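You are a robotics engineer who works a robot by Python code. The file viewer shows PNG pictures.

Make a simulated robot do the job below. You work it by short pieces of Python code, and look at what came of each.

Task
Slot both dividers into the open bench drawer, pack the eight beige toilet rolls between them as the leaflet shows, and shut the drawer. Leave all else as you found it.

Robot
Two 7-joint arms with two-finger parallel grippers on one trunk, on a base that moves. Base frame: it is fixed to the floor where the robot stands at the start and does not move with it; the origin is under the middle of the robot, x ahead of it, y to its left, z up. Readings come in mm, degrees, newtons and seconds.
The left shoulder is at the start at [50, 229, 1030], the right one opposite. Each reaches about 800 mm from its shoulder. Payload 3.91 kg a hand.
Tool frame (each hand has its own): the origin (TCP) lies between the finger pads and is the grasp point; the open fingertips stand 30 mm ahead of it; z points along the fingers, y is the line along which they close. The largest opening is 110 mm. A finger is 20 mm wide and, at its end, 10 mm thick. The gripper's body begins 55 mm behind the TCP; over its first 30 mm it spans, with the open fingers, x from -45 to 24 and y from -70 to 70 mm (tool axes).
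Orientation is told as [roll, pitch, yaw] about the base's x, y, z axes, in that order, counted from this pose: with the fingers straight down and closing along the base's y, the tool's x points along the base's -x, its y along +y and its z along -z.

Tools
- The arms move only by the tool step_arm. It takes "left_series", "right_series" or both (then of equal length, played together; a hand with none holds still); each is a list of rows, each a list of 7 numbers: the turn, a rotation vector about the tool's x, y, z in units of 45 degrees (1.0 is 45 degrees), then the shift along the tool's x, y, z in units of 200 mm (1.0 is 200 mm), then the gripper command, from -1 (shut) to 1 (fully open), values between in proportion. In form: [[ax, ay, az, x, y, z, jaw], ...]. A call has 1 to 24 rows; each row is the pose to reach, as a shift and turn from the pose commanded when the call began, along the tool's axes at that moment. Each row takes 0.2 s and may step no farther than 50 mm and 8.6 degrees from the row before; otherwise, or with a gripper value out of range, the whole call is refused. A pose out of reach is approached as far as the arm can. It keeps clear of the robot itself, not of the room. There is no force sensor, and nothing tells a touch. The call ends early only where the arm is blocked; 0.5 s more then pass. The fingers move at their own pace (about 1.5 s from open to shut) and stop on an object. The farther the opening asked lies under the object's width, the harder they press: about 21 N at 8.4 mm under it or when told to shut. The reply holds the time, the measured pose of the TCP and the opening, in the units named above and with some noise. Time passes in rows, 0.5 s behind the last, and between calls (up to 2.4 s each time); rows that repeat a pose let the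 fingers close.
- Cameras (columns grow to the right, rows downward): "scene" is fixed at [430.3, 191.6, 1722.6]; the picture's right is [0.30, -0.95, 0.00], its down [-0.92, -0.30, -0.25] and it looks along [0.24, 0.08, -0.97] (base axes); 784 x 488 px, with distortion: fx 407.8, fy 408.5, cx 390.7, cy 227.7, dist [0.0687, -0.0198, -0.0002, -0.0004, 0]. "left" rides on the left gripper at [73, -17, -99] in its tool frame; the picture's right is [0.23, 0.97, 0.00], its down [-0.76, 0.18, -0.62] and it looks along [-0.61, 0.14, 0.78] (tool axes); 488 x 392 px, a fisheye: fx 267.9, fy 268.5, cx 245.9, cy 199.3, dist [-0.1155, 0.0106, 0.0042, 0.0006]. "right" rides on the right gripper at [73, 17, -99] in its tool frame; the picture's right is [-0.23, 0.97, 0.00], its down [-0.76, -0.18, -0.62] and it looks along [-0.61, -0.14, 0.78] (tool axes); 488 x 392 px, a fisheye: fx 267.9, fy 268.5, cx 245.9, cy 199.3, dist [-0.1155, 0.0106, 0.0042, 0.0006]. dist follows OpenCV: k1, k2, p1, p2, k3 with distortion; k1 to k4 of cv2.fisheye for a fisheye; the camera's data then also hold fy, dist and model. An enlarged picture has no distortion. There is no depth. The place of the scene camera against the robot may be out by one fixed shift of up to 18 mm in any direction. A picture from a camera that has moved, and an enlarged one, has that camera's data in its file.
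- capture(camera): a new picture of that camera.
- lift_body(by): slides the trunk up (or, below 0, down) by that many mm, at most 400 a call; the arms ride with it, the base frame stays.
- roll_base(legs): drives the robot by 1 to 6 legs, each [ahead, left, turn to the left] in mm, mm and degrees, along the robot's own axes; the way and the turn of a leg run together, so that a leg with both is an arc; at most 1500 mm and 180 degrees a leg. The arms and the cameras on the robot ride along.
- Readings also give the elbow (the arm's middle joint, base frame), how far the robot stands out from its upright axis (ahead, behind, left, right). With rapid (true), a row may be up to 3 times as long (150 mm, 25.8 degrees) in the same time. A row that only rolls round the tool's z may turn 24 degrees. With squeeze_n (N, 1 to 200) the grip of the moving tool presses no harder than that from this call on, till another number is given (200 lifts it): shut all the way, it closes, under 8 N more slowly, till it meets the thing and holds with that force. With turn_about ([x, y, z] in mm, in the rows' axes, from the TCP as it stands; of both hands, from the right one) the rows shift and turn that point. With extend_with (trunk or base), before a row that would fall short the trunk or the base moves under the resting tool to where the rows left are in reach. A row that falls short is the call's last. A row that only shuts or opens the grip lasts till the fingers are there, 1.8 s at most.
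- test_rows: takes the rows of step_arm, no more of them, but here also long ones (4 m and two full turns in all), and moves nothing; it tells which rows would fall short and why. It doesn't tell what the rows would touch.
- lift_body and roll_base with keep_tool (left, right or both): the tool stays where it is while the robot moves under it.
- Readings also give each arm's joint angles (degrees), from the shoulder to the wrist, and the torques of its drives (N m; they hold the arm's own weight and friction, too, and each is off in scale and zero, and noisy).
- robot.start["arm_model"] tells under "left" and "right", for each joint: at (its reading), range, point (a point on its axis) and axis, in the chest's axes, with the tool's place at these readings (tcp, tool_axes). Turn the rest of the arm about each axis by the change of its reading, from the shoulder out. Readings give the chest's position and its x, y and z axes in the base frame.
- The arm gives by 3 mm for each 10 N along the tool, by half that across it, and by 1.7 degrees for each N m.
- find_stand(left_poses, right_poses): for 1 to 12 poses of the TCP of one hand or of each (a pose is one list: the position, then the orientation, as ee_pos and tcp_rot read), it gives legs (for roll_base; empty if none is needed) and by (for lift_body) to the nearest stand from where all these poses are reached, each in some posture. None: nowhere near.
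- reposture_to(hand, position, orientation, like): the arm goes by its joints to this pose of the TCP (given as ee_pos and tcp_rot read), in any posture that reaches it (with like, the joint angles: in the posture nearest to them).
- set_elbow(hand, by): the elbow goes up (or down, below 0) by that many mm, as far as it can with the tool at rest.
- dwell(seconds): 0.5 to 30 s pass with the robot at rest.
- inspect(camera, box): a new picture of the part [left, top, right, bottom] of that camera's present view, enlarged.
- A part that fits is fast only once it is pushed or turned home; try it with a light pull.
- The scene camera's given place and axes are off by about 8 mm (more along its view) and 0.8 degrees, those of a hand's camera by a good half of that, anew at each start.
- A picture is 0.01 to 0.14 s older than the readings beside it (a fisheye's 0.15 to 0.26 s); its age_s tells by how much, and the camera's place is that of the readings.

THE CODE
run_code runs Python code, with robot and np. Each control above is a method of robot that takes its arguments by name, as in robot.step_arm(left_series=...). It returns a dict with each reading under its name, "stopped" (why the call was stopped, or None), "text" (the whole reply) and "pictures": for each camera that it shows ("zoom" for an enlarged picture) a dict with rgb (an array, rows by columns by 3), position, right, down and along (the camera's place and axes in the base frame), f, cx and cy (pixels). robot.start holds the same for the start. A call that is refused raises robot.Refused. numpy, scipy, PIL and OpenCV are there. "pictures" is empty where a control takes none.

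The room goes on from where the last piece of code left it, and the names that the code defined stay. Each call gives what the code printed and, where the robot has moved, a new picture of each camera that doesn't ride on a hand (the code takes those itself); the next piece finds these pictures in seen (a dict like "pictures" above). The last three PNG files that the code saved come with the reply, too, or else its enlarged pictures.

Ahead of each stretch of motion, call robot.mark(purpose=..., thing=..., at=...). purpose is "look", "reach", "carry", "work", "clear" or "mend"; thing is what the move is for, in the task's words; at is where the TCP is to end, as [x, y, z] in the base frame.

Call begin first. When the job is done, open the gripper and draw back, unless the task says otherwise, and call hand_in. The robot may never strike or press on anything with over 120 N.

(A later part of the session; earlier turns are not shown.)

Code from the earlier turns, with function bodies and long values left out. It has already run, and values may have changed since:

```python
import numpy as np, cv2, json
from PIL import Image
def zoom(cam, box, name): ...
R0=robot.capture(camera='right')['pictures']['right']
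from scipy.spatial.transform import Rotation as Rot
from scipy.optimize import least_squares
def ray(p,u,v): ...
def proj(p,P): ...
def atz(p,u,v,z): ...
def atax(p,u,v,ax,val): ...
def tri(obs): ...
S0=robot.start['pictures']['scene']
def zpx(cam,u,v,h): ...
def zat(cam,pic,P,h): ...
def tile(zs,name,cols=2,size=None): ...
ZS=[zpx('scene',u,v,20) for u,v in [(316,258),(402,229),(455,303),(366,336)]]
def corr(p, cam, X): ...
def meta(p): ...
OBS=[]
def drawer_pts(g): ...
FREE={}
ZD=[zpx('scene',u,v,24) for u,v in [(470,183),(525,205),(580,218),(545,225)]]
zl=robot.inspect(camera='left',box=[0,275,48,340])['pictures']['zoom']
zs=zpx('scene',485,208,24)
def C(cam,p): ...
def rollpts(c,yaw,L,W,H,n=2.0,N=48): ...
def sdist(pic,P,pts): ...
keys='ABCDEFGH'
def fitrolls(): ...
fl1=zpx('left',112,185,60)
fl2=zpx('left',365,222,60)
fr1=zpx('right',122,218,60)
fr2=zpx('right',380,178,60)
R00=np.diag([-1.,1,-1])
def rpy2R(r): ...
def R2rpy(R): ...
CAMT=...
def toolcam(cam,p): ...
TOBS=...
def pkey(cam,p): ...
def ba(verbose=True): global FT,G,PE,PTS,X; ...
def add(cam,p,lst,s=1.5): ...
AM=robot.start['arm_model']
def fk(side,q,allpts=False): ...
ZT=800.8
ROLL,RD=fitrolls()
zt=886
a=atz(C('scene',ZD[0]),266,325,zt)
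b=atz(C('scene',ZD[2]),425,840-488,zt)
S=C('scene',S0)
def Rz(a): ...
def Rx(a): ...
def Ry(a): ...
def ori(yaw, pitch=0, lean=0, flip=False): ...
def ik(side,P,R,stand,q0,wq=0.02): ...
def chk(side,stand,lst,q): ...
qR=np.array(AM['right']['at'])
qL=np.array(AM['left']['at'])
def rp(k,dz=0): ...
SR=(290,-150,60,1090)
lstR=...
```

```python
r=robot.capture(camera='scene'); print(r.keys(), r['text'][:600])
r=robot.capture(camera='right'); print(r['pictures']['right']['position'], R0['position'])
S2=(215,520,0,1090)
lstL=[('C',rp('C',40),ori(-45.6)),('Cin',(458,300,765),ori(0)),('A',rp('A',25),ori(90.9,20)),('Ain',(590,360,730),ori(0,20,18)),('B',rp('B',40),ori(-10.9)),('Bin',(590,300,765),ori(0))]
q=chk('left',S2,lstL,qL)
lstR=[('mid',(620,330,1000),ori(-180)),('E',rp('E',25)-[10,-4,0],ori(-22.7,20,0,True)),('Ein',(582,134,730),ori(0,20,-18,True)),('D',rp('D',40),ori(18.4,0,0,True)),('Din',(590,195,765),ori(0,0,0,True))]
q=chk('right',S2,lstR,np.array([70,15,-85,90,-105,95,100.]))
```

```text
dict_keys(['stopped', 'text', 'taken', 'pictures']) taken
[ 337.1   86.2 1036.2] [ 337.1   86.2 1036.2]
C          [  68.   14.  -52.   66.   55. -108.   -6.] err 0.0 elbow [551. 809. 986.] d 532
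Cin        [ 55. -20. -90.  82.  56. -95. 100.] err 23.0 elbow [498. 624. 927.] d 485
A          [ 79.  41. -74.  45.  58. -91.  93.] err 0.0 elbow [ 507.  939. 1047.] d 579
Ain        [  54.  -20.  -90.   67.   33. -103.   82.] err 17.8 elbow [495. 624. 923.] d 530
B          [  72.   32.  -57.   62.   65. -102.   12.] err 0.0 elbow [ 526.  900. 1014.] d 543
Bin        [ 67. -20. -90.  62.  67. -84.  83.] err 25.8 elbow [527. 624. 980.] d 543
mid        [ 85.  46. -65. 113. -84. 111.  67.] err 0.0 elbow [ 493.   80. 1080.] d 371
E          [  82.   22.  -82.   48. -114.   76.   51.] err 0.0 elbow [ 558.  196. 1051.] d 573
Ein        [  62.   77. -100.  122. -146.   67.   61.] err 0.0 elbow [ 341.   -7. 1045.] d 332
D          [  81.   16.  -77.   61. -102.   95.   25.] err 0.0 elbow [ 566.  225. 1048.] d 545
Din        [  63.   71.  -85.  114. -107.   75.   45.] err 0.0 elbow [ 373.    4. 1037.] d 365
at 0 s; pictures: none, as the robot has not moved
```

```python
ST={'r':robot.start}
def upd(r):
    ST['r']=r
    if r.get('stopped'): print('STOPPED',r['stopped'])
    return r
def pose(side,r=None):
    r=r or ST['r']; return np.array(r[side+'_ee_pos'],float), rpy2R(r[side+'_tcp_rot'])
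def show(side=None,r=None):
    r=r or ST['r']
    for s in ([side] if side else ['left','right']):
        print(s,r[s+'_ee_pos'],r[s+'_tcp_rot'],'w',r[s+'_grip_width'],'q',r[s+'_joint angles'],'elb',r[s+'_elbow'],'tq',r[s+'_joint torques'])
    print('t',r['time_s'],'base',r['robot x, y, heading'],'chest',r['chest position'],'out',r['stands out'])
def leg(fr,to):
    d=Rz(-fr[2])[:2,:2]@(np.array(to[:2])-fr[:2]); T=np.radians(to[2]-fr[2])
    if abs(T)>1e-6:
        M=np.array([[np.sin(T),-(1-np.cos(T))],[1-np.cos(T),np.sin(T)]])/T; d=np.linalg.solve(M,d)
    return [float(d[0]),float(d[1]),float(to[2]-fr[2])]
robot.mark(purpose='reach',thing='long divider',at=[804,12,880])
upd(robot.lift_body(by=60))
lg=leg(np.array(ST['r']['robot x, y, heading']),(290,-150,60)); print(lg)
r=upd(robot.roll_base(legs=[lg])); print(r['text']); 
R1=robot.capture(camera='right')['pictures']['right']
Image.fromarray(R1['rgb']).resize((976,784),Image.LANCZOS).save('r.png')
```

```text
[185.2612027923869, -286.60000405816265, 59.8]
time_s: 4.5
left_ee_pos: [78.7, 399.9, 892.4]
left_tcp_rot: [0.0, 0.1, 59.9]
left_grip_width: 110.1
left_joint angles: [15.0, 82.2, -10.5, 107.2, 84.2, -96.6, 18.6]
left_joint torques: [9.77, 8.59, 6.73, -0.54, 0.1, -0.21, -0.23]
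left_elbow: [-131.5, 188.3, 1049.8]
right_ee_pos: [434.0, 241.0, 997.7]
right_tcp_rot: [0.0, 0.0, 59.9]
right_grip_width: 110.0
right_joint angles: [86.8, -0.9, -68.0, 84.4, -95.7, 111.6, -96.4]
right_joint torques: [12.67, 1.21, 5.54, 1.7, -0.1, 0.01, 0.14]
right_elbow: [649.3, 60.5, 1079.1]
trunk travel left (down, up): [-309.0, 194.0]
robot x, y, heading: [289.2, -148.3, 60.1]
stands out: [455.0, 295.0, 597.0, 295.0]
chest position: [290.9, -149.4, 1089.3]
chest axes: [[0.5012, 0.8653, 0.0], [-0.8653, 0.5012, -0.0001], [-0.0001, 0.0001, 1.0]]
at 4 s; pictures: scene, r.png
```

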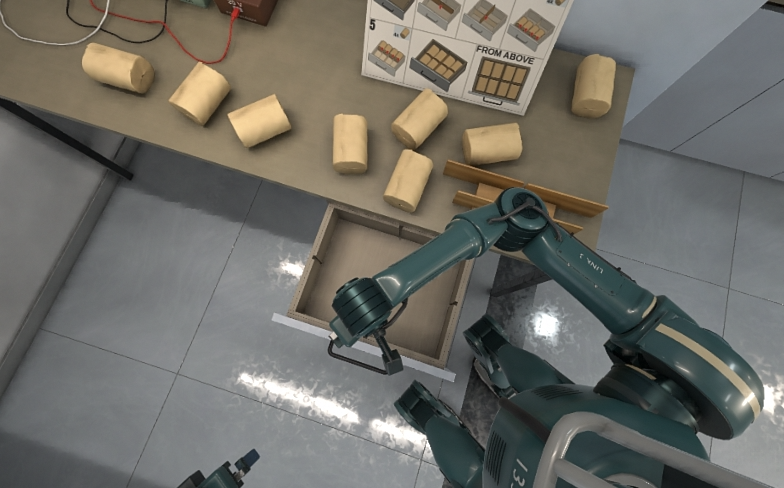

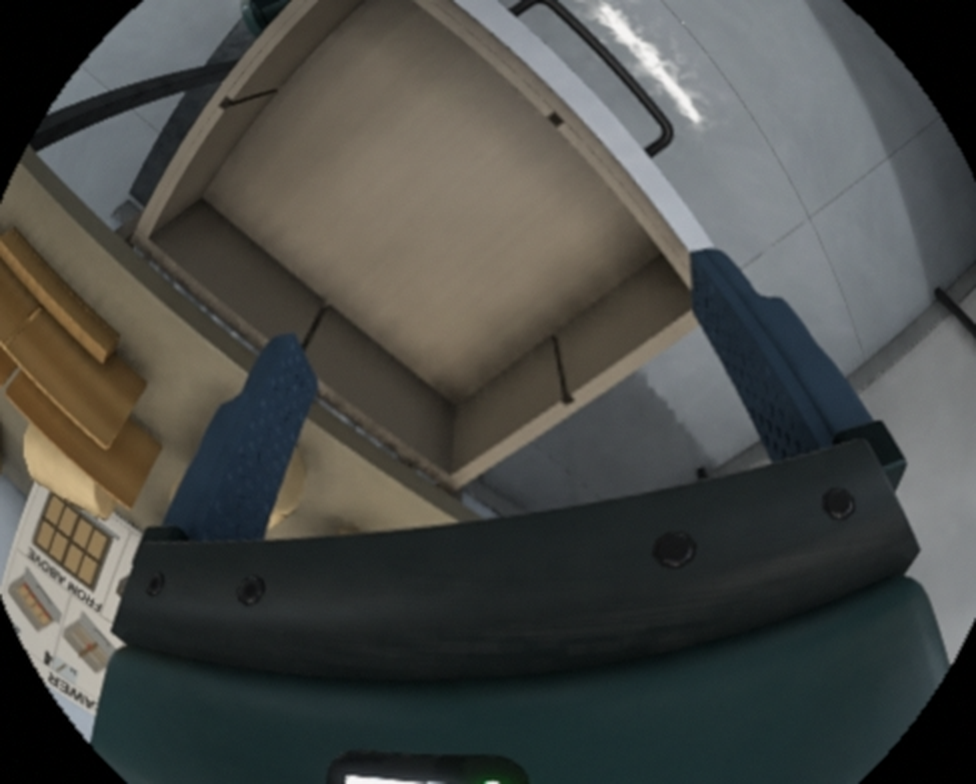

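```python
S1=seen['scene']
def zP(cam,pic,P,h): 
    u,v=proj(C(cam,pic),P)[0]; return zpx(cam,u,v,h)
def mark(z,cam,pts,col=(255,0,0)):
    im=z['rgb'].copy()
    for u,v in proj(C(cam,z),pts):
        if 0<=u<im.shape[1] and 0<=v<im.shape[0]: cv2.circle(im,(int(round(u)),int(round(v))),1,col,-1)
    return im
DP=drawer_pts(G)
Z2=[zP('right',R1,P,h) for P,h in [(DP['Fil'],16),(DP['Rin'],16),(DP['Lin'],16),(DP['cBR'],16),(DP['cBL'],16),(DP['fBR'],16),(DP['fBL'],16),(DP['fFL'],16)]]
allp=np.array(list(DP.values()))
tile([mark(z,'right',allp) for z in Z2],'a.png',cols=4)
Z3=[zP('right',R1,P,h) for P,h in [((742,130,850),22),((742,20,850),16),((804,189,850),20)]]+[zpx('right',35,300,35)]
tile(Z3,'b.png')
Z4=robot.inspect(camera='right',box=[0,235,70,350])['pictures']['zoom']
Image.fromarray(Z4['rgb']).rotate(180).resize((976,976),Image.LANCZOS).save('c.png')
```

```text
at 4 s; pictures: a.png, b.png, c.png
```

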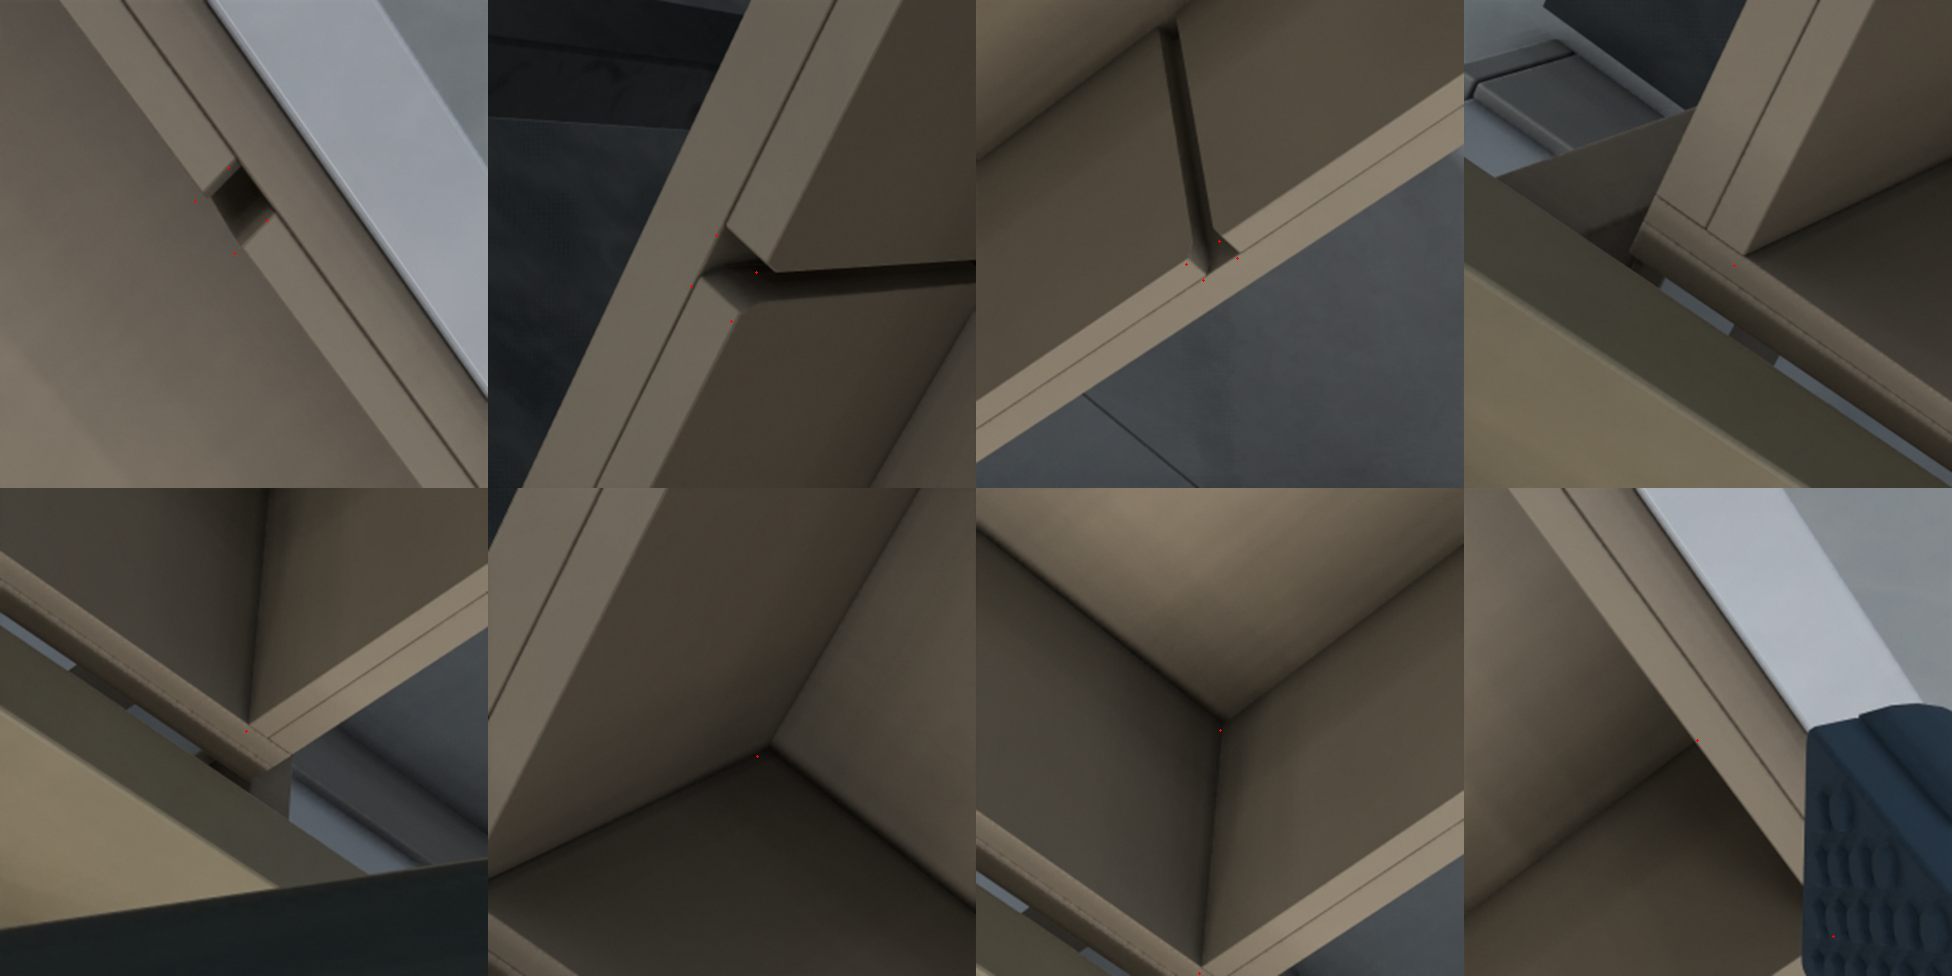

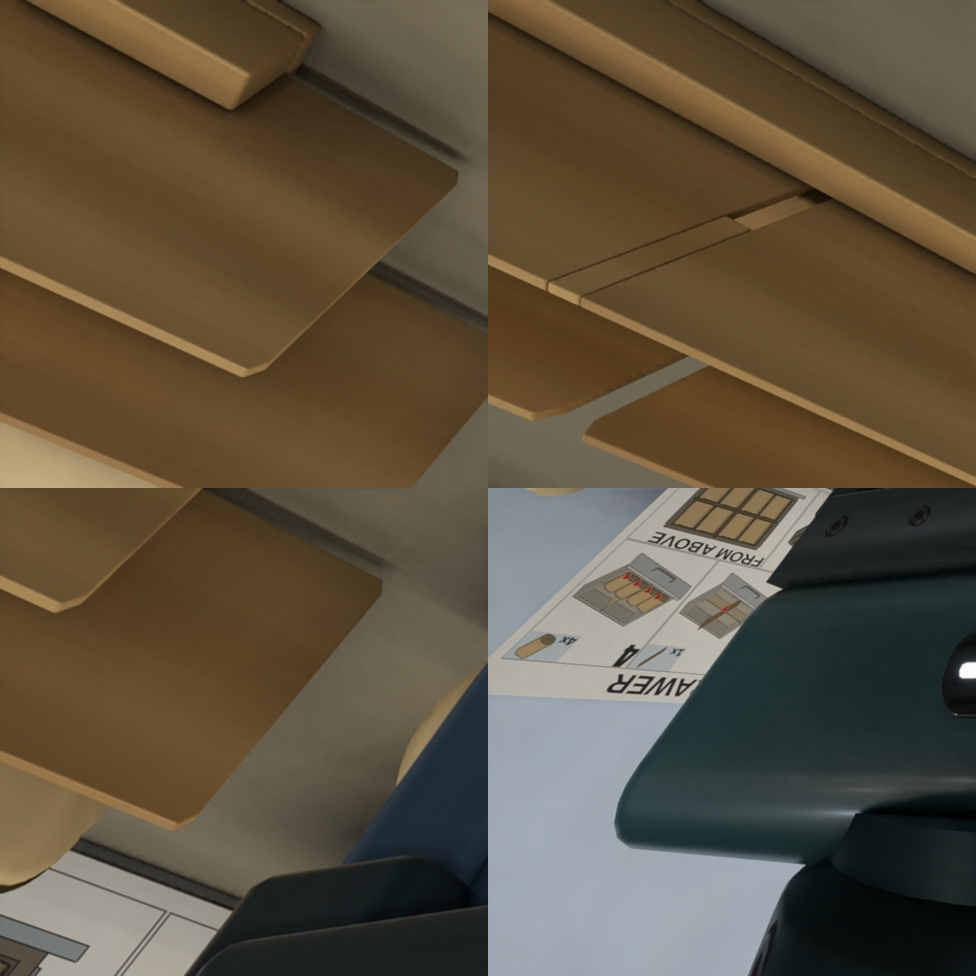

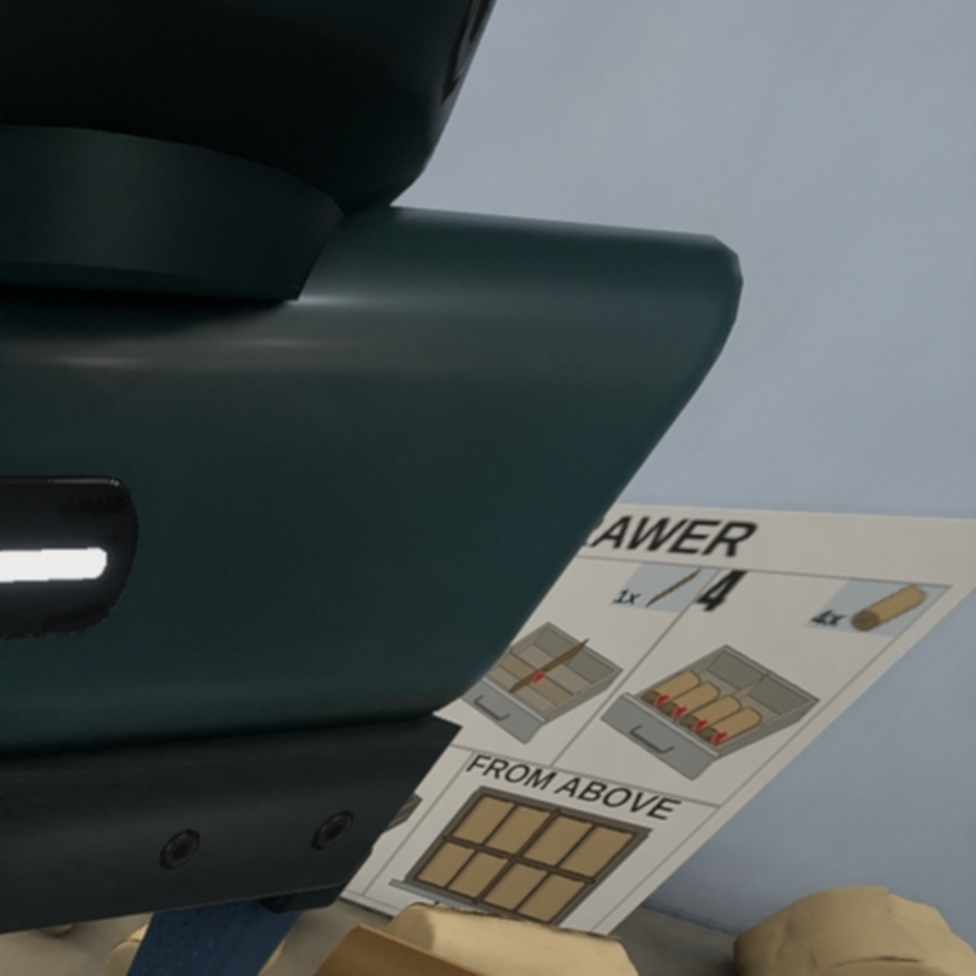

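```python
add('right',Z2[0],[('For',236,159),('Fir',203,190),('Fol',275,213),('Fil',242,244)],2)
add('right',Z2[1],[('Ron',239,226),('Rin',279,264),('Rof',213,276),('Rif',253,313)],2)
add('right',Z2[2],[('Lin',246,235),('Lon',265,252),('Lif',213,258),('Lof',231,274)],2)
add('right',Z2[3],[('cBR',280,255)],2); add('right',Z2[4],[('cBL',249,236)],2)
add('right',Z2[5],[('fBR',281,257)],3); add('right',Z2[6],[('fBL',247,233)],3)
add('right',Z3[0],[('stTFL',248,75),('stBFL',322,27)],3)
add('right',Z3[1],[('sNotchL',264,230),('sTopL',93,297),('sTopR',61,281),('lNotchL',97,440),('lNotchR',46,420)],2)
add('scene',ZD[1],[('sTopR',350,302),('lNotchL',384,9),('lNotchR',433,24)],2)
add('right',Z3[2],[('lEndL',173,342)],2); add('scene',ZD[0],[('lEndL',175,10)],2)
add('right',Z3[0],[('sEndL',244,377)],2); add('scene',ZD[0],[('sEndL',278,319)],2)
FREE.update({'sTopR':[742,9,886],'lNotchL':[804,17,886],'lNotchR':[804,7,886],'lEndL':[804,186,886],'sEndL':[743,146,886]})
ba()
```

```text
{'scene': array([-5.98,  9.4 , -5.72, -0.25, -0.15, -0.1 ]), 'left': array([-0.51, -2.25,  1.54, -0.13,  0.04, -0.02]), 'right': array([ 0.85, -0.54,  6.08, -0.18, -0.27, -0.1 ])}
G [523.65 247.06  -0.06 261.8  344.03 764.74 664.77   6.61   9.7 ]
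sd [0.84 0.44 0.1  0.65 0.76 1.49 1.7  0.1  0.12] FT [ 9.72 55.78 29.  ]
right cFL [ 3.33 -2.49]
left cBR [-3.21 -0.03]
left fBR [4.05 0.07]
tips [ 0.64  1.01 -0.3   0.12  0.49 -0.81 -0.67  0.1  -0.79 -0.08  1.1  -0.04
 -0.49  0.37  0.61 -0.81]
stTFL [723.73 101.68 825.57] [1.37 0.85 1.74]
stBFL [724.21 101.77 800.49] [1.39 0.86 1.8 ]
sNotchL [740.2   15.16 847.37] [1.4  0.98 1.57]
sTopL [740.49  14.95 885.82] [1.38 0.96 1.49]
stBFR [723.82 -77.56 800.63] [1.49 1.28 1.99]
sTopR [740.4    8.82 885.36] [1.4  0.98 1.53]
lNotchL [806.14  16.94 885.36] [1.53 1.04 1.57]
lNotchR [806.27   6.49 885.14] [1.54 1.06 1.57]
lEndL [805.82 187.17 885.96] [1.5  0.85 1.57]
sEndL [743.92 146.53 885.92] [1.4  0.79 1.58]
at 4 s; pictures: none, as the robot has not moved
```

```python
from scipy.ndimage import gaussian_filter1d
JAW={'left':1.0,'right':1.0}
def w2j(w): return float(np.clip(w/55-1,-1,1))
def plan(side,wps,start=None,ease=(True,True),sm=0.8,amax=8.3):
    """wps: list of (P,R,width or None,mm per row). Returns absolute poses, one per row, corners rounded."""
    P0,R0_=start if start is not None else pose(side)
    j0=JAW[side]; dt=0.02
    Ps=[P0];Qs=[Rot.from_matrix(R0_).as_quat()];Js=[j0]
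    for P,R,w,v in wps:
        P=P0 if P is None else np.array(P,float); R=R0_ if R is None else R
        j=j0 if w is None else w2j(w)
        rv=Rot.from_matrix(R0_.T@R).as_rotvec()
        T=max(np.linalg.norm(P-P0)/v,np.degrees(np.linalg.norm(rv))/amax,0.3)
        n=max(int(round(T/dt)),1)
        for k in range(1,n+1):
            s=k/n; Ps.append(P0+(P-P0)*s); q=Rot.from_matrix(R0_@Rot.from_rotvec(rv*s).as_matrix()).as_quat()
            Qs.append(q if q@Qs[-1]>0 else -q); Js.append(j0+(j-j0)*s)
        P0,R0_,j0=P,R,j
    A=np.c_[Ps,Qs,Js]; pad=int(round(1.0*sm/dt))
    A=np.r_[np.repeat(A[:1],pad*2,0),A,np.repeat(A[-1:],pad*2,0)]
    ker=np.hanning(2*pad+1); ker/=ker.sum()
    B=np.stack([np.convolve(A[:,i],ker,'valid') for i in range(8)],1)
    B=B[pad//3:len(B)-pad//3]; B[-1]=A[-1]
    n=int(np.ceil((len(B)-1)*dt)); idx=np.round(np.linspace(0,len(B)-1,n+1)[1:]).astype(int)
    return [(B[i,:3],Rot.from_quat(B[i,3:7]).as_matrix(),float(np.clip(B[i,7],-1,1))) for i in idx]
def torows(seq,start):
    P0,R0_=start
    return [[*map(float,np.degrees(Rot.from_matrix(R0_.T@R).as_rotvec())/45),*map(float,R0_.T@(P-P0)/200),j] for P,R,j in seq]
def test(side,seq,start=None):
    r=robot.test_rows(**{side+'_series':torows(seq[:24],start or pose(side))}); print(len(seq),'rows:',r['text'][:500])
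def run(side,seq,start=None,**kw):
    start=start or pose(side)
    assert len(seq)<=24,len(seq)
    r=upd(robot.step_arm(**{side+'_series':torows(seq,start)},**kw)); JAW[side]=seq[-1][2]
    P,R=pose(side)
    print('n',len(seq),'pos err',P-seq[-1][0],'rot err',np.degrees(Rot.from_matrix(R@seq[-1][1].T).as_rotvec()).round(2).tolist()); show(side)
    return r
Rg=ori(-90.07)
PL=np.array([804.2,11.8,878])
seq=plan('right',[((620,110,990),ori(-15),65,45),(PL+[0,0,62],Rg,36,45),(PL,Rg,36,25)])
test('right',seq)
```

```text
22 rows: every row is in reach
at 4 s; pictures: scene
```

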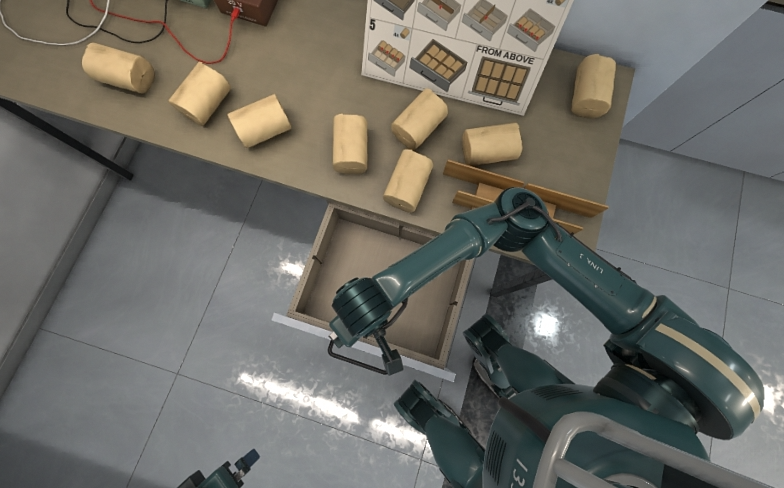

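```python
robot.mark(purpose='reach',thing='long divider',at=PL.tolist())
run('right',seq)
def cap(cam,name=None):
    p=robot.capture(camera=cam)['pictures'][cam]
    if name: Image.fromarray(p['rgb']).resize((976,784) if cam!='scene' else (1568,976),Image.LANCZOS).save(name)
    return p
R2=cap('right','r.png')
```

```text
n 22 pos err [1.6 0.2 0.4] rot err [0.2, 0.2, 0.27]
right [805.8, 12.0, 878.4] [-0.2, 0.2, -89.8] w 35.7 q [84.2, 76.3, -87.1, 112.2, -92.2, 87.8, 5.6] elb [816.3, -290.4, 1081.7] tq [8.36, 1.89, 6.18, 1.07, -0.09, -0.07, 0.07]
t 9.3 base [289.4, -148.3, 60.1] chest [290.7, -149.0, 1088.5] out [494.0, 295.0, 597.0, 588.0]
at 9 s; pictures: scene, r.png
```

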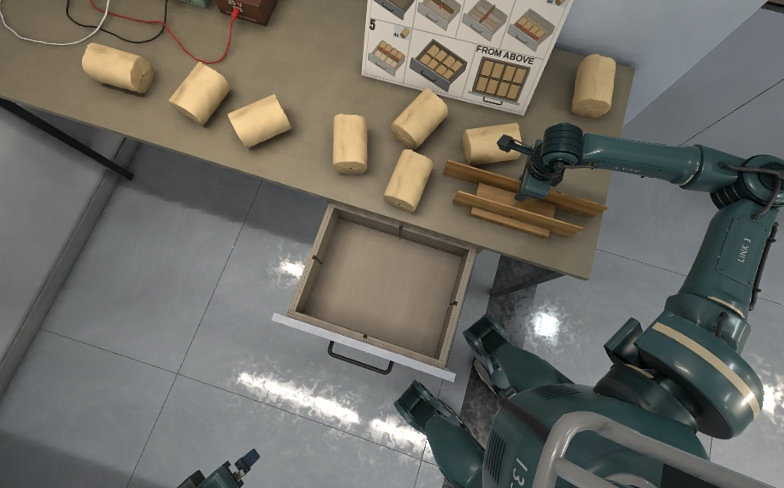

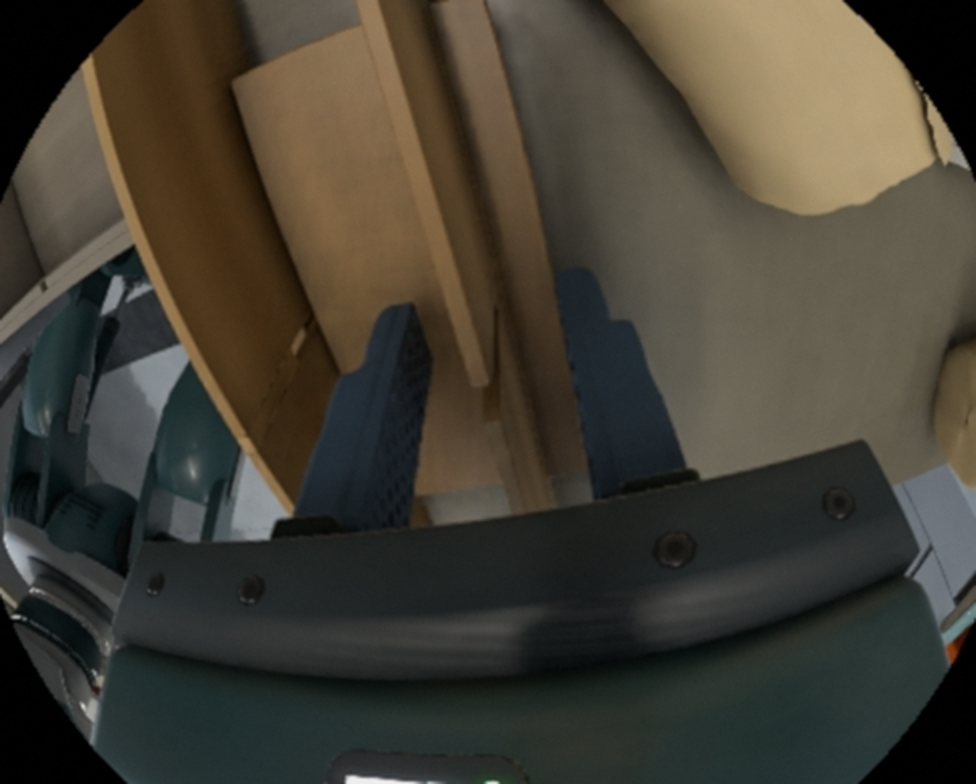

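```python
Z5=[zP('right',R2,P,h) for P,h in [((804,12,885),40),((742,12,886),25),((742,12,848),25),((804,90,885),40)]]
allp=np.array([PTS[n] for n in FREE])
tile([mark(z,'right',allp) for z in Z5],'a.png')
```

```text
at 9 s; pictures: a.png
```

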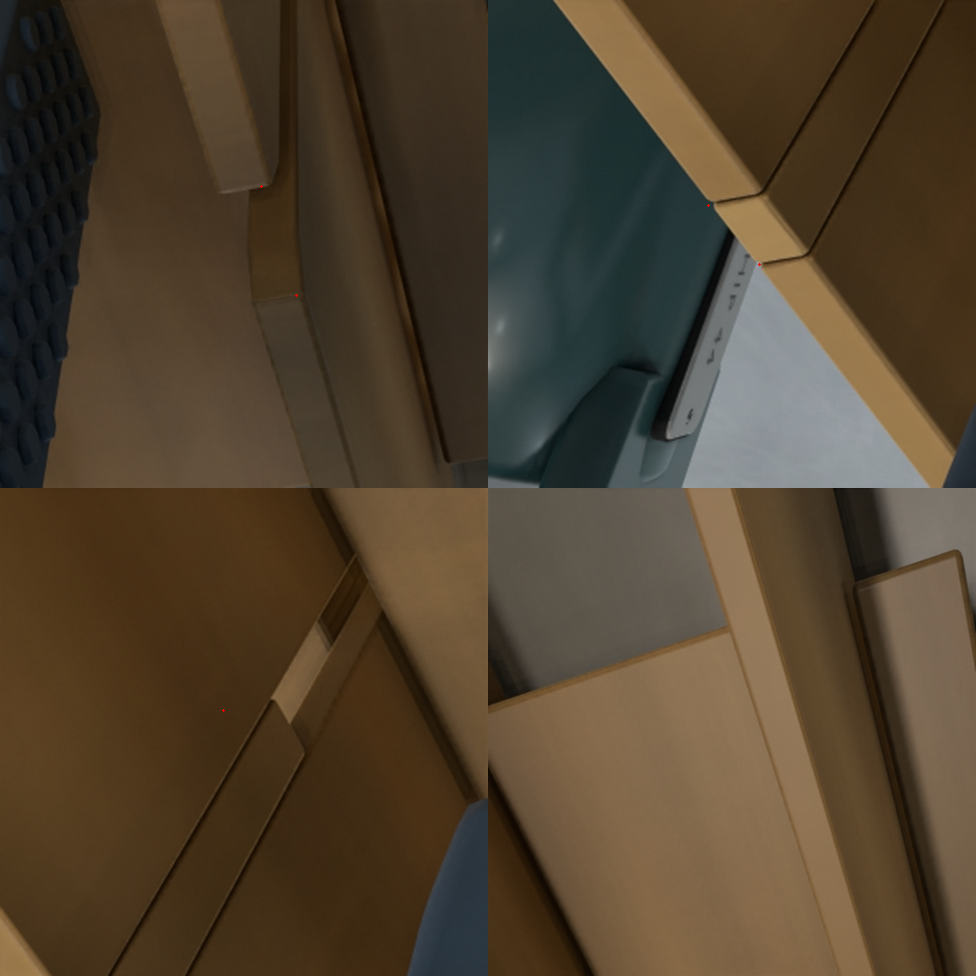

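```python
def grip_rows(side,P,R,w0):
    return [(P,R,w2j(w0)),(P,R,-1.0),(P,R,-1.0)]
robot.mark(purpose='reach',thing='long divider',at=PL.tolist())
run('right',grip_rows('right',PL,Rg,22))
R3=cap('right'); Pg,Rgm=pose('right')
PH=np.array([523.65,246.9,850])
seq=plan('right',[(PL+[0,0,30],Rg,None,18),(PL+[0,0,102],Rg,None,35),((600,205,968),Rg,None,45),(PH+[0,0,45],Rg,None,38),(PH,Rg,None,20)],start=(PL,Rg))
test('right',seq,(PL,Rg))
if 1.0<ST['r']['right_grip_width']<6:
    robot.mark(purpose='carry',thing='long divider',at=[523.6,247,738])
    run('right',seq,(PL,Rg))
    R4=cap('right','r.png')
```

```text
n 3 pos err [ 0.5 -1.  -0.3] rot err [-0.3, 0.0, -0.23]
right [804.7, 10.8, 877.7] [0.0, -0.3, -90.3] w 3.8 q [84.2, 76.0, -87.1, 112.2, -92.3, 88.3, 6.4] elb [818.7, -287.5, 1081.7] tq [8.69, 2.06, 5.94, 0.86, -0.12, -0.04, 0.07]
t 10.4 base [289.4, -148.3, 60.1] chest [290.7, -148.9, 1088.5] out [494.0, 295.0, 597.0, 587.0]
17 rows: every row is in reach
n 17 pos err [ 0.6  1.7 -2.8] rot err [-0.3, 0.0, -0.23]
right [524.2, 248.6, 847.2] [0.0, -0.3, -90.3] w 3.8 q [85.2, 13.5, -92.5, 86.0, -94.1, 86.3, 42.9] elb [713.3, 17.5, 1060.4] tq [15.31, 1.02, 6.24, 1.26, -0.22, -0.08, 0.03]
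t 14.1 base [289.4, -148.3, 60.1] chest [291.3, -149.1, 1086.2] out [560.0, 295.0, 597.0, 339.0]
at 14 s; pictures: scene, r.png
```

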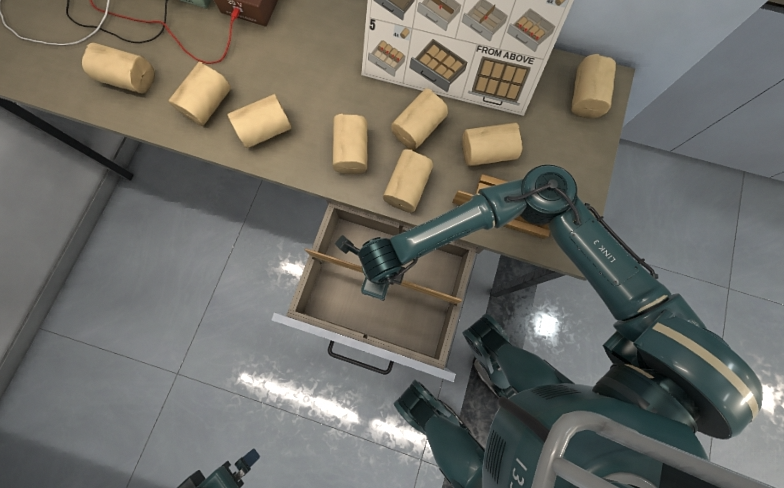

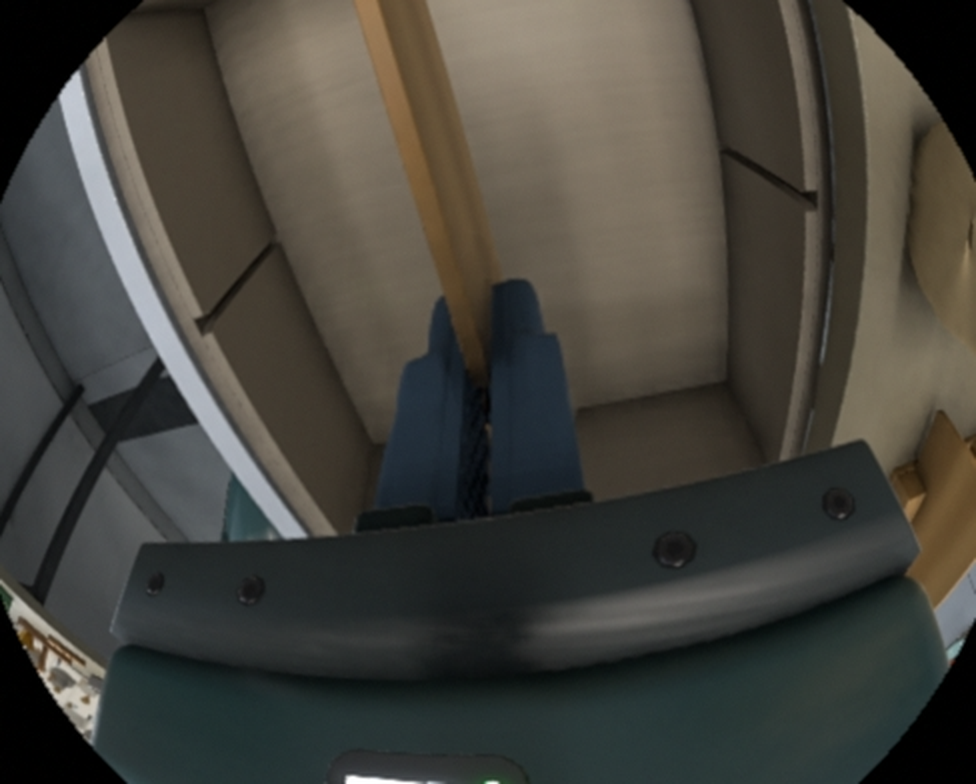

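```python
DP=drawer_pts(G)
ZE=[zP('scene',S0,P,14) for P in [(523.6,422,800),(523.6,72,800)]]
Z6=[zP('right',R4,P,h) for P,h in [(DP['Fil'],18),(DP['Bil'],18),((523.6,420,790),25),((523.6,247,855),30)]]
allp=np.array(list(DP.values()))
tile([mark(z,'scene',allp) for z in ZE],'a.png'); tile([mark(z,'right',allp) for z in Z6],'b.png')
```

```text
at 14 s; pictures: a.png, b.png
```

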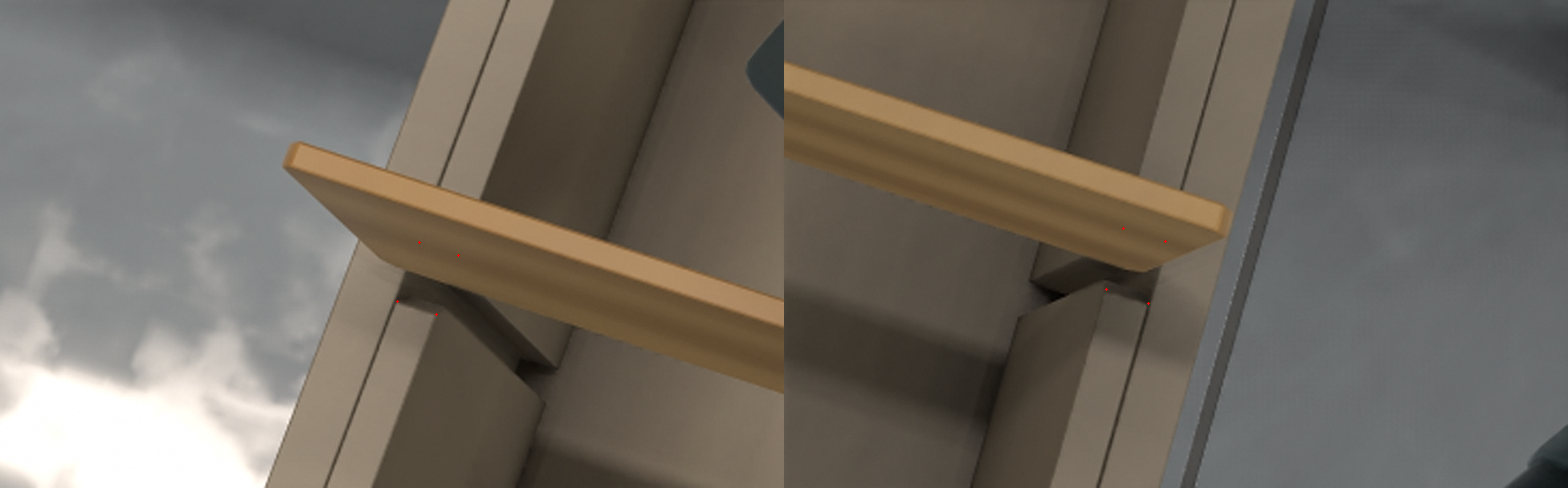

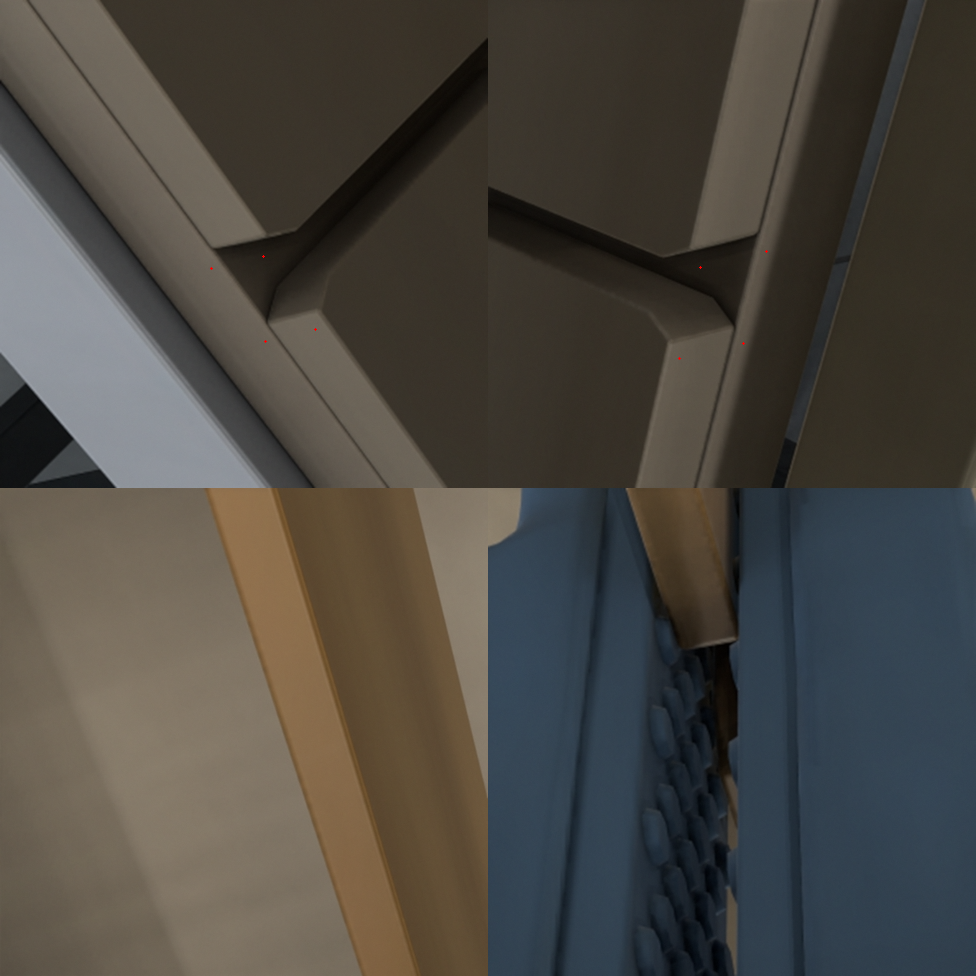

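```python
cL,cR=C('scene',ZE[0]),C('scene',ZE[1])
zt=855
print('L top front/back',atz(cL,292,168,zt),atz(cL,300,143,zt),' end',atz(cL,283,165,zt-3),' bottom',atz(cL,381,259,zt-76),atz(cL,405,271,zt-80))
print('R top front/back',atz(cR,1216-784,231,zt),atz(cR,1222-784,205,zt),' end',atz(cR,1226-784,237,zt-3),' bottom',atz(cR,1147-784,272,zt-76),atz(cR,1125-784,270,zt-80))
print('slots',atz(cL,397,298,G[5]),atz(cL,437,311,G[5]),DP['Lon'],DP['Lin'],atz(cR,1147-784,304,G[5]),atz(cR,1106-784,289,G[5]),DP['Ron'],DP['Rin'])
c=C('right',Z6[0]); print('F slot by hand cam',[atz(c,u,v,G[5]) for u,v in [(213,248),(266,236),(267,321),(319,309)]],DP['Fol'],DP['Fir'])
c=C('right',Z6[1]); print('B slot by hand cam',[atz(c,u-488,v,G[5]) for u,v in [(758,233),(691,249),(735,327),(668,342)]],DP['Bol'],DP['Bir'])
c=C('right',Z6[3]); print('notch',atz(c,682-488,648-488,854.7),atz(c,737-488,640-488,854.7))
print(R4['position'],R4['along'].round(4).tolist(), cap('right')['position'])
```

```text
L top front/back [522.8 424.7 855. ] [526.6 424.9 855. ]  end [523.2 426.9 852. ]  bottom [522.8 426.8 779. ] [522.7 423.6 775. ]
R top front/back [521.5  74.  855. ] [525.1  74.1 855. ]  end [521.5  72.  852. ]  bottom [521.5  71.7 779. ] [521.2  74.3 775. ]
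slots [519.4 425.8 764.7] [519.4 419.1 764.7] [519.  425.7 764.7] [519.  419.1 764.7] [518.4  68.5 764.7] [518.7  75.  764.7] [518.6  68.4 764.7] [518.6  75.  764.7]
F slot by hand cam [array([388.1, 254.2, 764.7]), array([394.7, 254.2, 764.7]), array([388. , 244.6, 764.7]), array([394.8, 244.6, 764.7])] [386.2 252.1 764.7] [392.7 242.3 764.7]
B slot by hand cam [array([659.8, 253.9, 764.7]), array([653.2, 253.9, 764.7]), array([659.9, 244.1, 764.7]), array([653. , 244.2, 764.7])] [661.2 251.8 764.7] [654.5 242.1 764.7]
notch [522.1 253.9 854.7] [525.5 253.8 854.7]
[541.8 323.  947.5] [-0.146, -0.6109, -0.7781] [541.8 323.  947.5]
at 14 s; pictures: none, as the robot has not moved
```

```python
P,R=pose('right')
Rn=Rz(0.08)@R; Pn=P+[-0.3,-2.0,0]
# descend along true vertical; the read tilt is mostly noise, so keep the commanded orientation
Rc=ori(-90.2); start=(P,Rc); Rn=Rz(0.08)@Rc
seq=plan('right',[(Pn+[0,0,-5],Rn,None,6),(Pn+[0,0,-24],Rn,None,8),((Pn[0],Pn[1],750),Rn,None,18),((Pn[0],Pn[1],736),Rn,None,8)],start=start)
robot.mark(purpose='carry',thing='long divider',at=[523.6,247,736])
run('right',seq,start)
R5=cap('right','r.png')
ZE=[zP('scene',S0,P,14) for P in [(523.6,422,760),(523.6,72,760)]]
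tile([mark(z,'scene',allp) for z in ZE],'a.png')
```

```text
n 11 pos err [ 2.1 -0.1 -0.4] rot err [-0.3, 0.0, -0.18]
right [526.0, 246.5, 735.6] [0.0, -0.3, -90.3] w 3.8 q [75.0, 11.6, -98.8, 79.7, -102.6, 76.3, 40.9] elb [701.6, 14.7, 1002.4] tq [14.13, 0.61, 5.82, 1.69, -0.16, 0.0, 0.11]
t 16.8 base [289.4, -148.3, 60.1] chest [291.2, -149.1, 1086.2] out [557.0, 295.0, 597.0, 335.0]
at 17 s; pictures: scene, r.png, a.png
```

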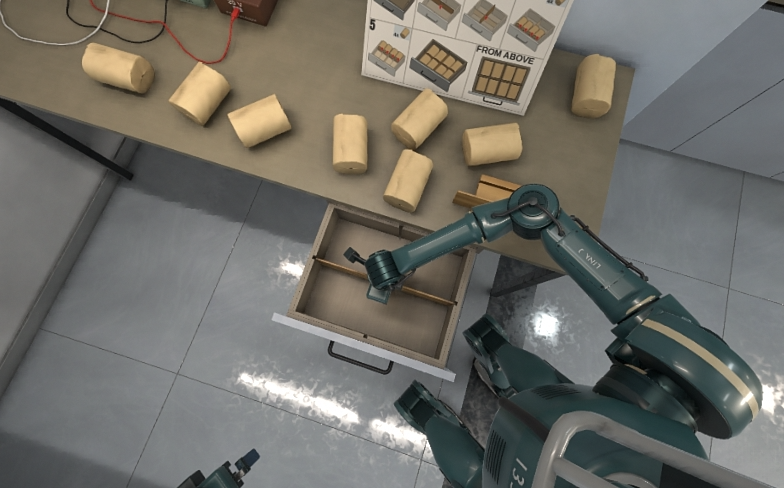

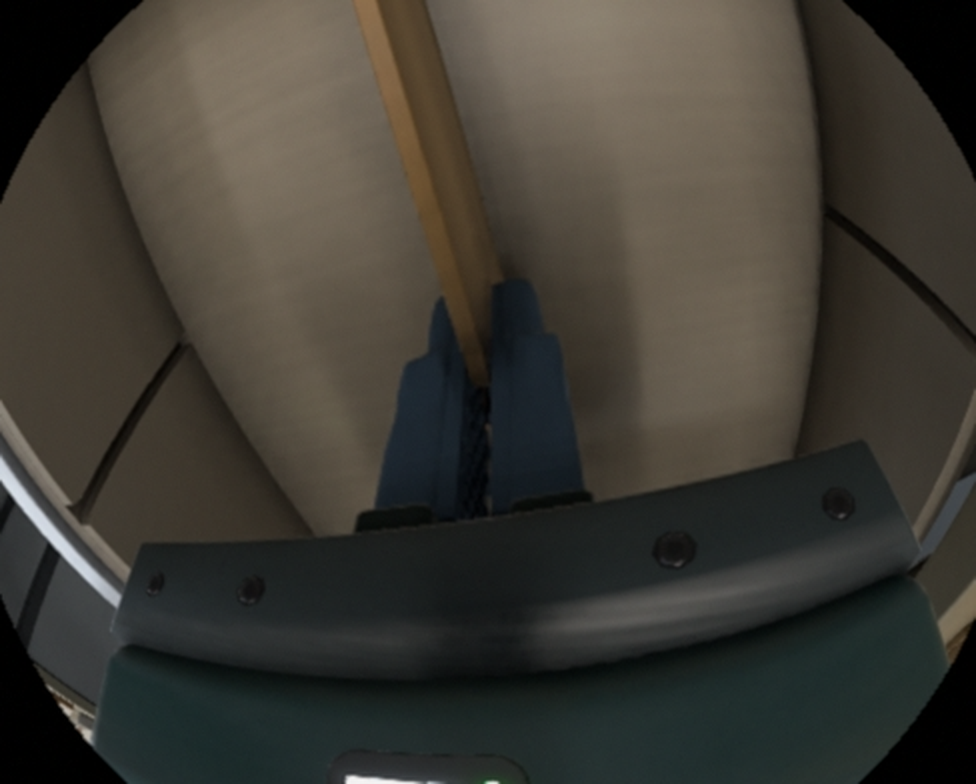

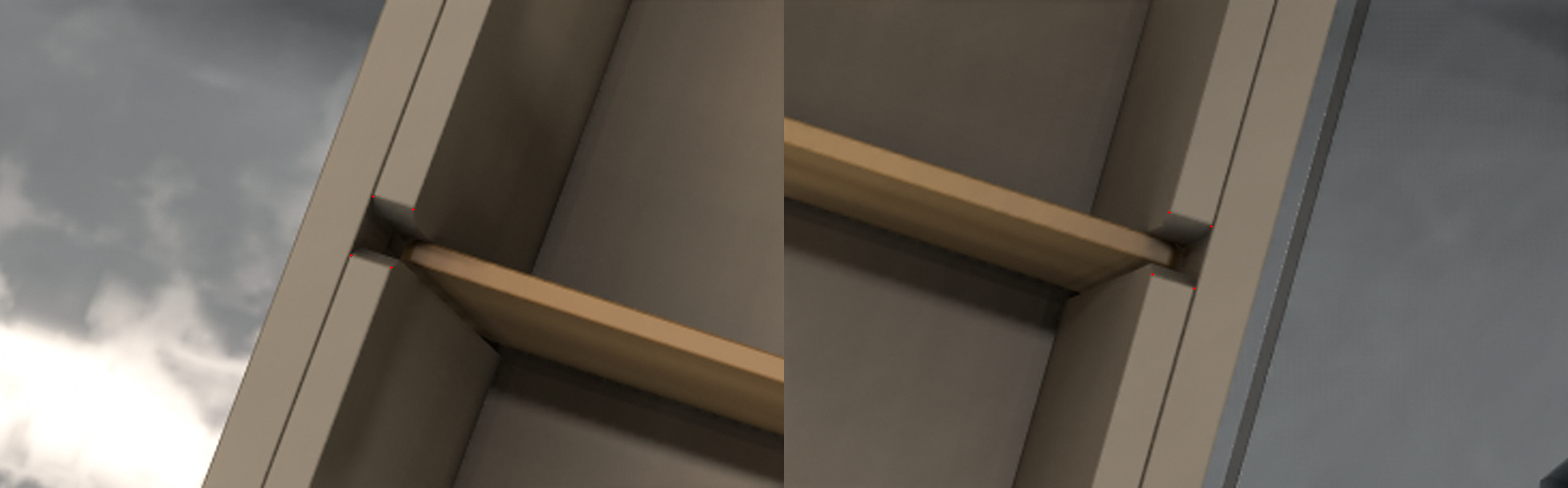

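```python
cL,cR=C('scene',ZE[0]),C('scene',ZE[1])
print('top L',atz(cL,412,264,743),atz(cL,420,242,743),'R',atz(cR,1165-784,265,743),atz(cR,1172-784,243,743))
print('bottom',atax(cL,784,436,0,522.3),atax(cL,498,351,0,522.3),atax(cR,0,195,0,522.3),atax(cR,1073-784,291,0,522.3))
print('floor/wall',atax(cL,497,356,1,419.1),atax(cL,452,488,1,419.1),atax(cR,1057-784,325,1,75),atax(cR,1014-784,488,1,75))
Z7=[zP('right',R5,P,h) for P,h in [((392.7,247,665),20),((654.5,247,665),20),(DP['Fil'],18),((523.6,247,745),30)]]
tile([mark(z,'right',allp) for z in Z7],'b.png')
```

```text
top L [522.8 421.1 743. ] [526.5 421.2 743. ] R [522.8  70.8 743. ] [526.4  70.7 743. ]
bottom [522.3 367.7 669.6] [522.3 421.7 656.8] [522.3 125.  668.5] [522.3  74.4 664.8]
floor/wall [520.3 419.1 668.2] [497.  419.1 665.6] [516.5  75.  660.9] [488.4  75.  665.5]
at 17 s; pictures: b.png
```

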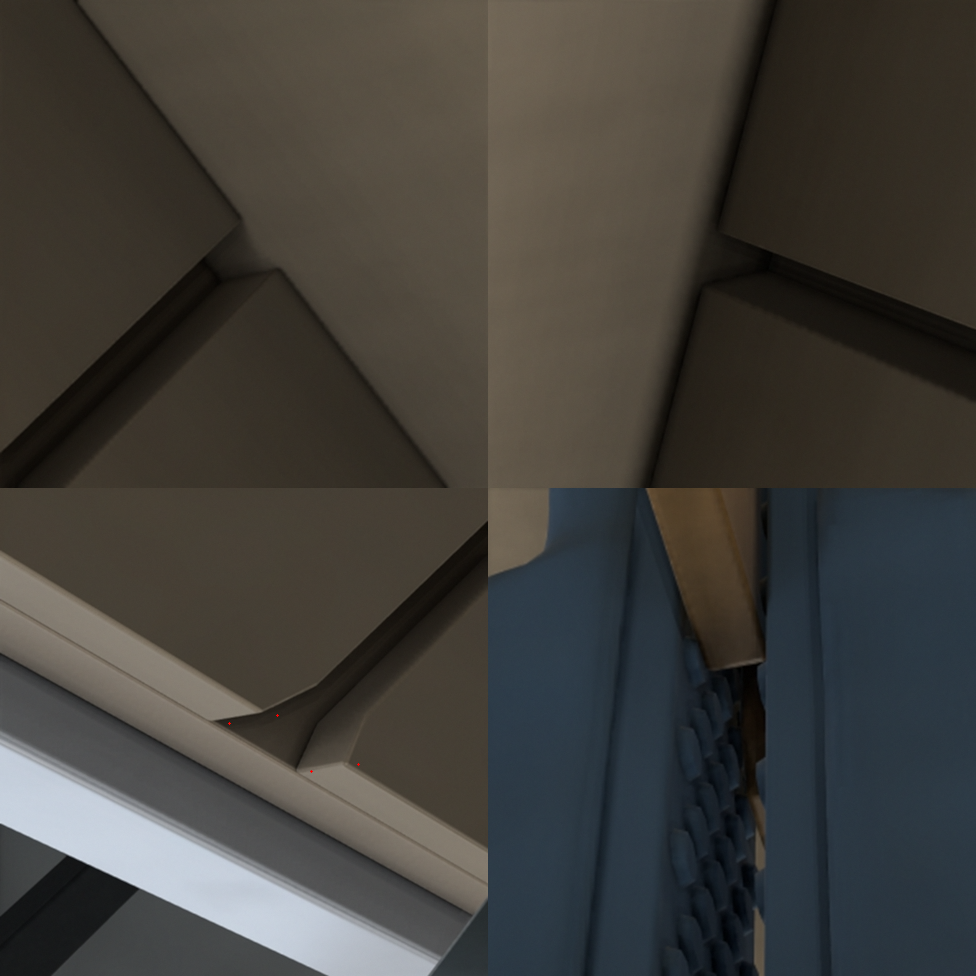

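```python
_dp0=drawer_pts
def drawer_pts(g,_f=_dp0):
    D=_f(g); R=Rz(g[2])
    for s,sx in (('B',1),('F',-1)):
        for t,sy in (('l',1),('r',-1)): D[s+'f'+t]=R@np.array([sx*g[3]/2,sy*3.1,g[6]])+[g[0],g[1],0]
    return D
add('right',Z6[0],[('Fol',213,248),('Fil',266,236),('For',267,321),('Fir',319,309)],2.5)
add('right',Z6[1],[('Bol',270,233),('Bil',203,249),('Bor',247,327),('Bir',180,342)],2.5)
add('right',Z7[2],[('Fol',212,232),('Fil',263,223),('For',297,283),('Fir',347,274)],2.5)
add('right',Z7[0],[('Ffl',243,218),('Ffr',280,268)],3); add('right',Z7[1],[('Bfl',232,232),('Bfr',213,288)],3)
add('right',Z5[0],[('lNotchL',262,187),('lNotchR',299,294)],4); add('right',Z5[1],[('sTopL',226,203),('sTopR',271,264)],3)
ba()
c=C('scene',ZS[1]); print('bench top edge',atz(c,0,20,800.5),atz(c,784,260,800.5))
zf=zP('scene',S0,(365,40,772),12); zf2=zP('scene',S0,(365,455,772),12)
tile([zf,zf2],'a.png')
```

```text
{'scene': array([-5.81,  9.35, -5.21, -0.24, -0.16, -0.07]), 'left': array([-0.46, -2.37,  2.22, -0.16,  0.03,  0.  ]), 'right': array([ 0.89, -0.64,  6.72, -0.21, -0.27, -0.09])}
G [523.98 247.3   -0.09 261.78 344.12 763.96 664.4    6.66   9.76]
sd [0.34 0.31 0.08 0.36 0.42 1.18 1.22 0.09 0.09] FT [ 9.67 55.51 28.91]
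right cFL [ 3.21 -2.38]
left cBR [-3.22 -0.21]
left fBR [3.21 0.4 ]
tips [ 0.41  1.12 -0.46  0.23  0.49 -0.9  -0.66  0.02 -1.04 -0.16  0.89 -0.13
 -0.65  0.25  0.45 -0.92]
stTFL [724.01 101.77 824.91] [0.77 0.63 1.55]
stBFL [724.5  101.87 799.83] [0.78 0.64 1.6 ]
sNotchL [740.44  15.21 846.71] [0.74 0.67 1.37]
sTopL [740.84  14.91 885.06] [0.57 0.54 1.24]
stBFR [724.04 -77.5  799.85] [0.84 0.91 1.76]
sTopR [740.53   8.92 884.84] [0.57 0.55 1.24]
lNotchL [806.22  16.99 884.91] [0.52 0.7  1.32]
lNotchR [806.51   6.51 884.51] [0.53 0.73 1.32]
lEndL [806.14 187.23 885.38] [0.83 0.63 1.4 ]
sEndL [744.22 146.6  885.3 ] [0.8  0.58 1.4 ]
bench top edge [664.9 327.2 800.5] [665.4 169.5 800.5]
at 17 s; pictures: a.png
```

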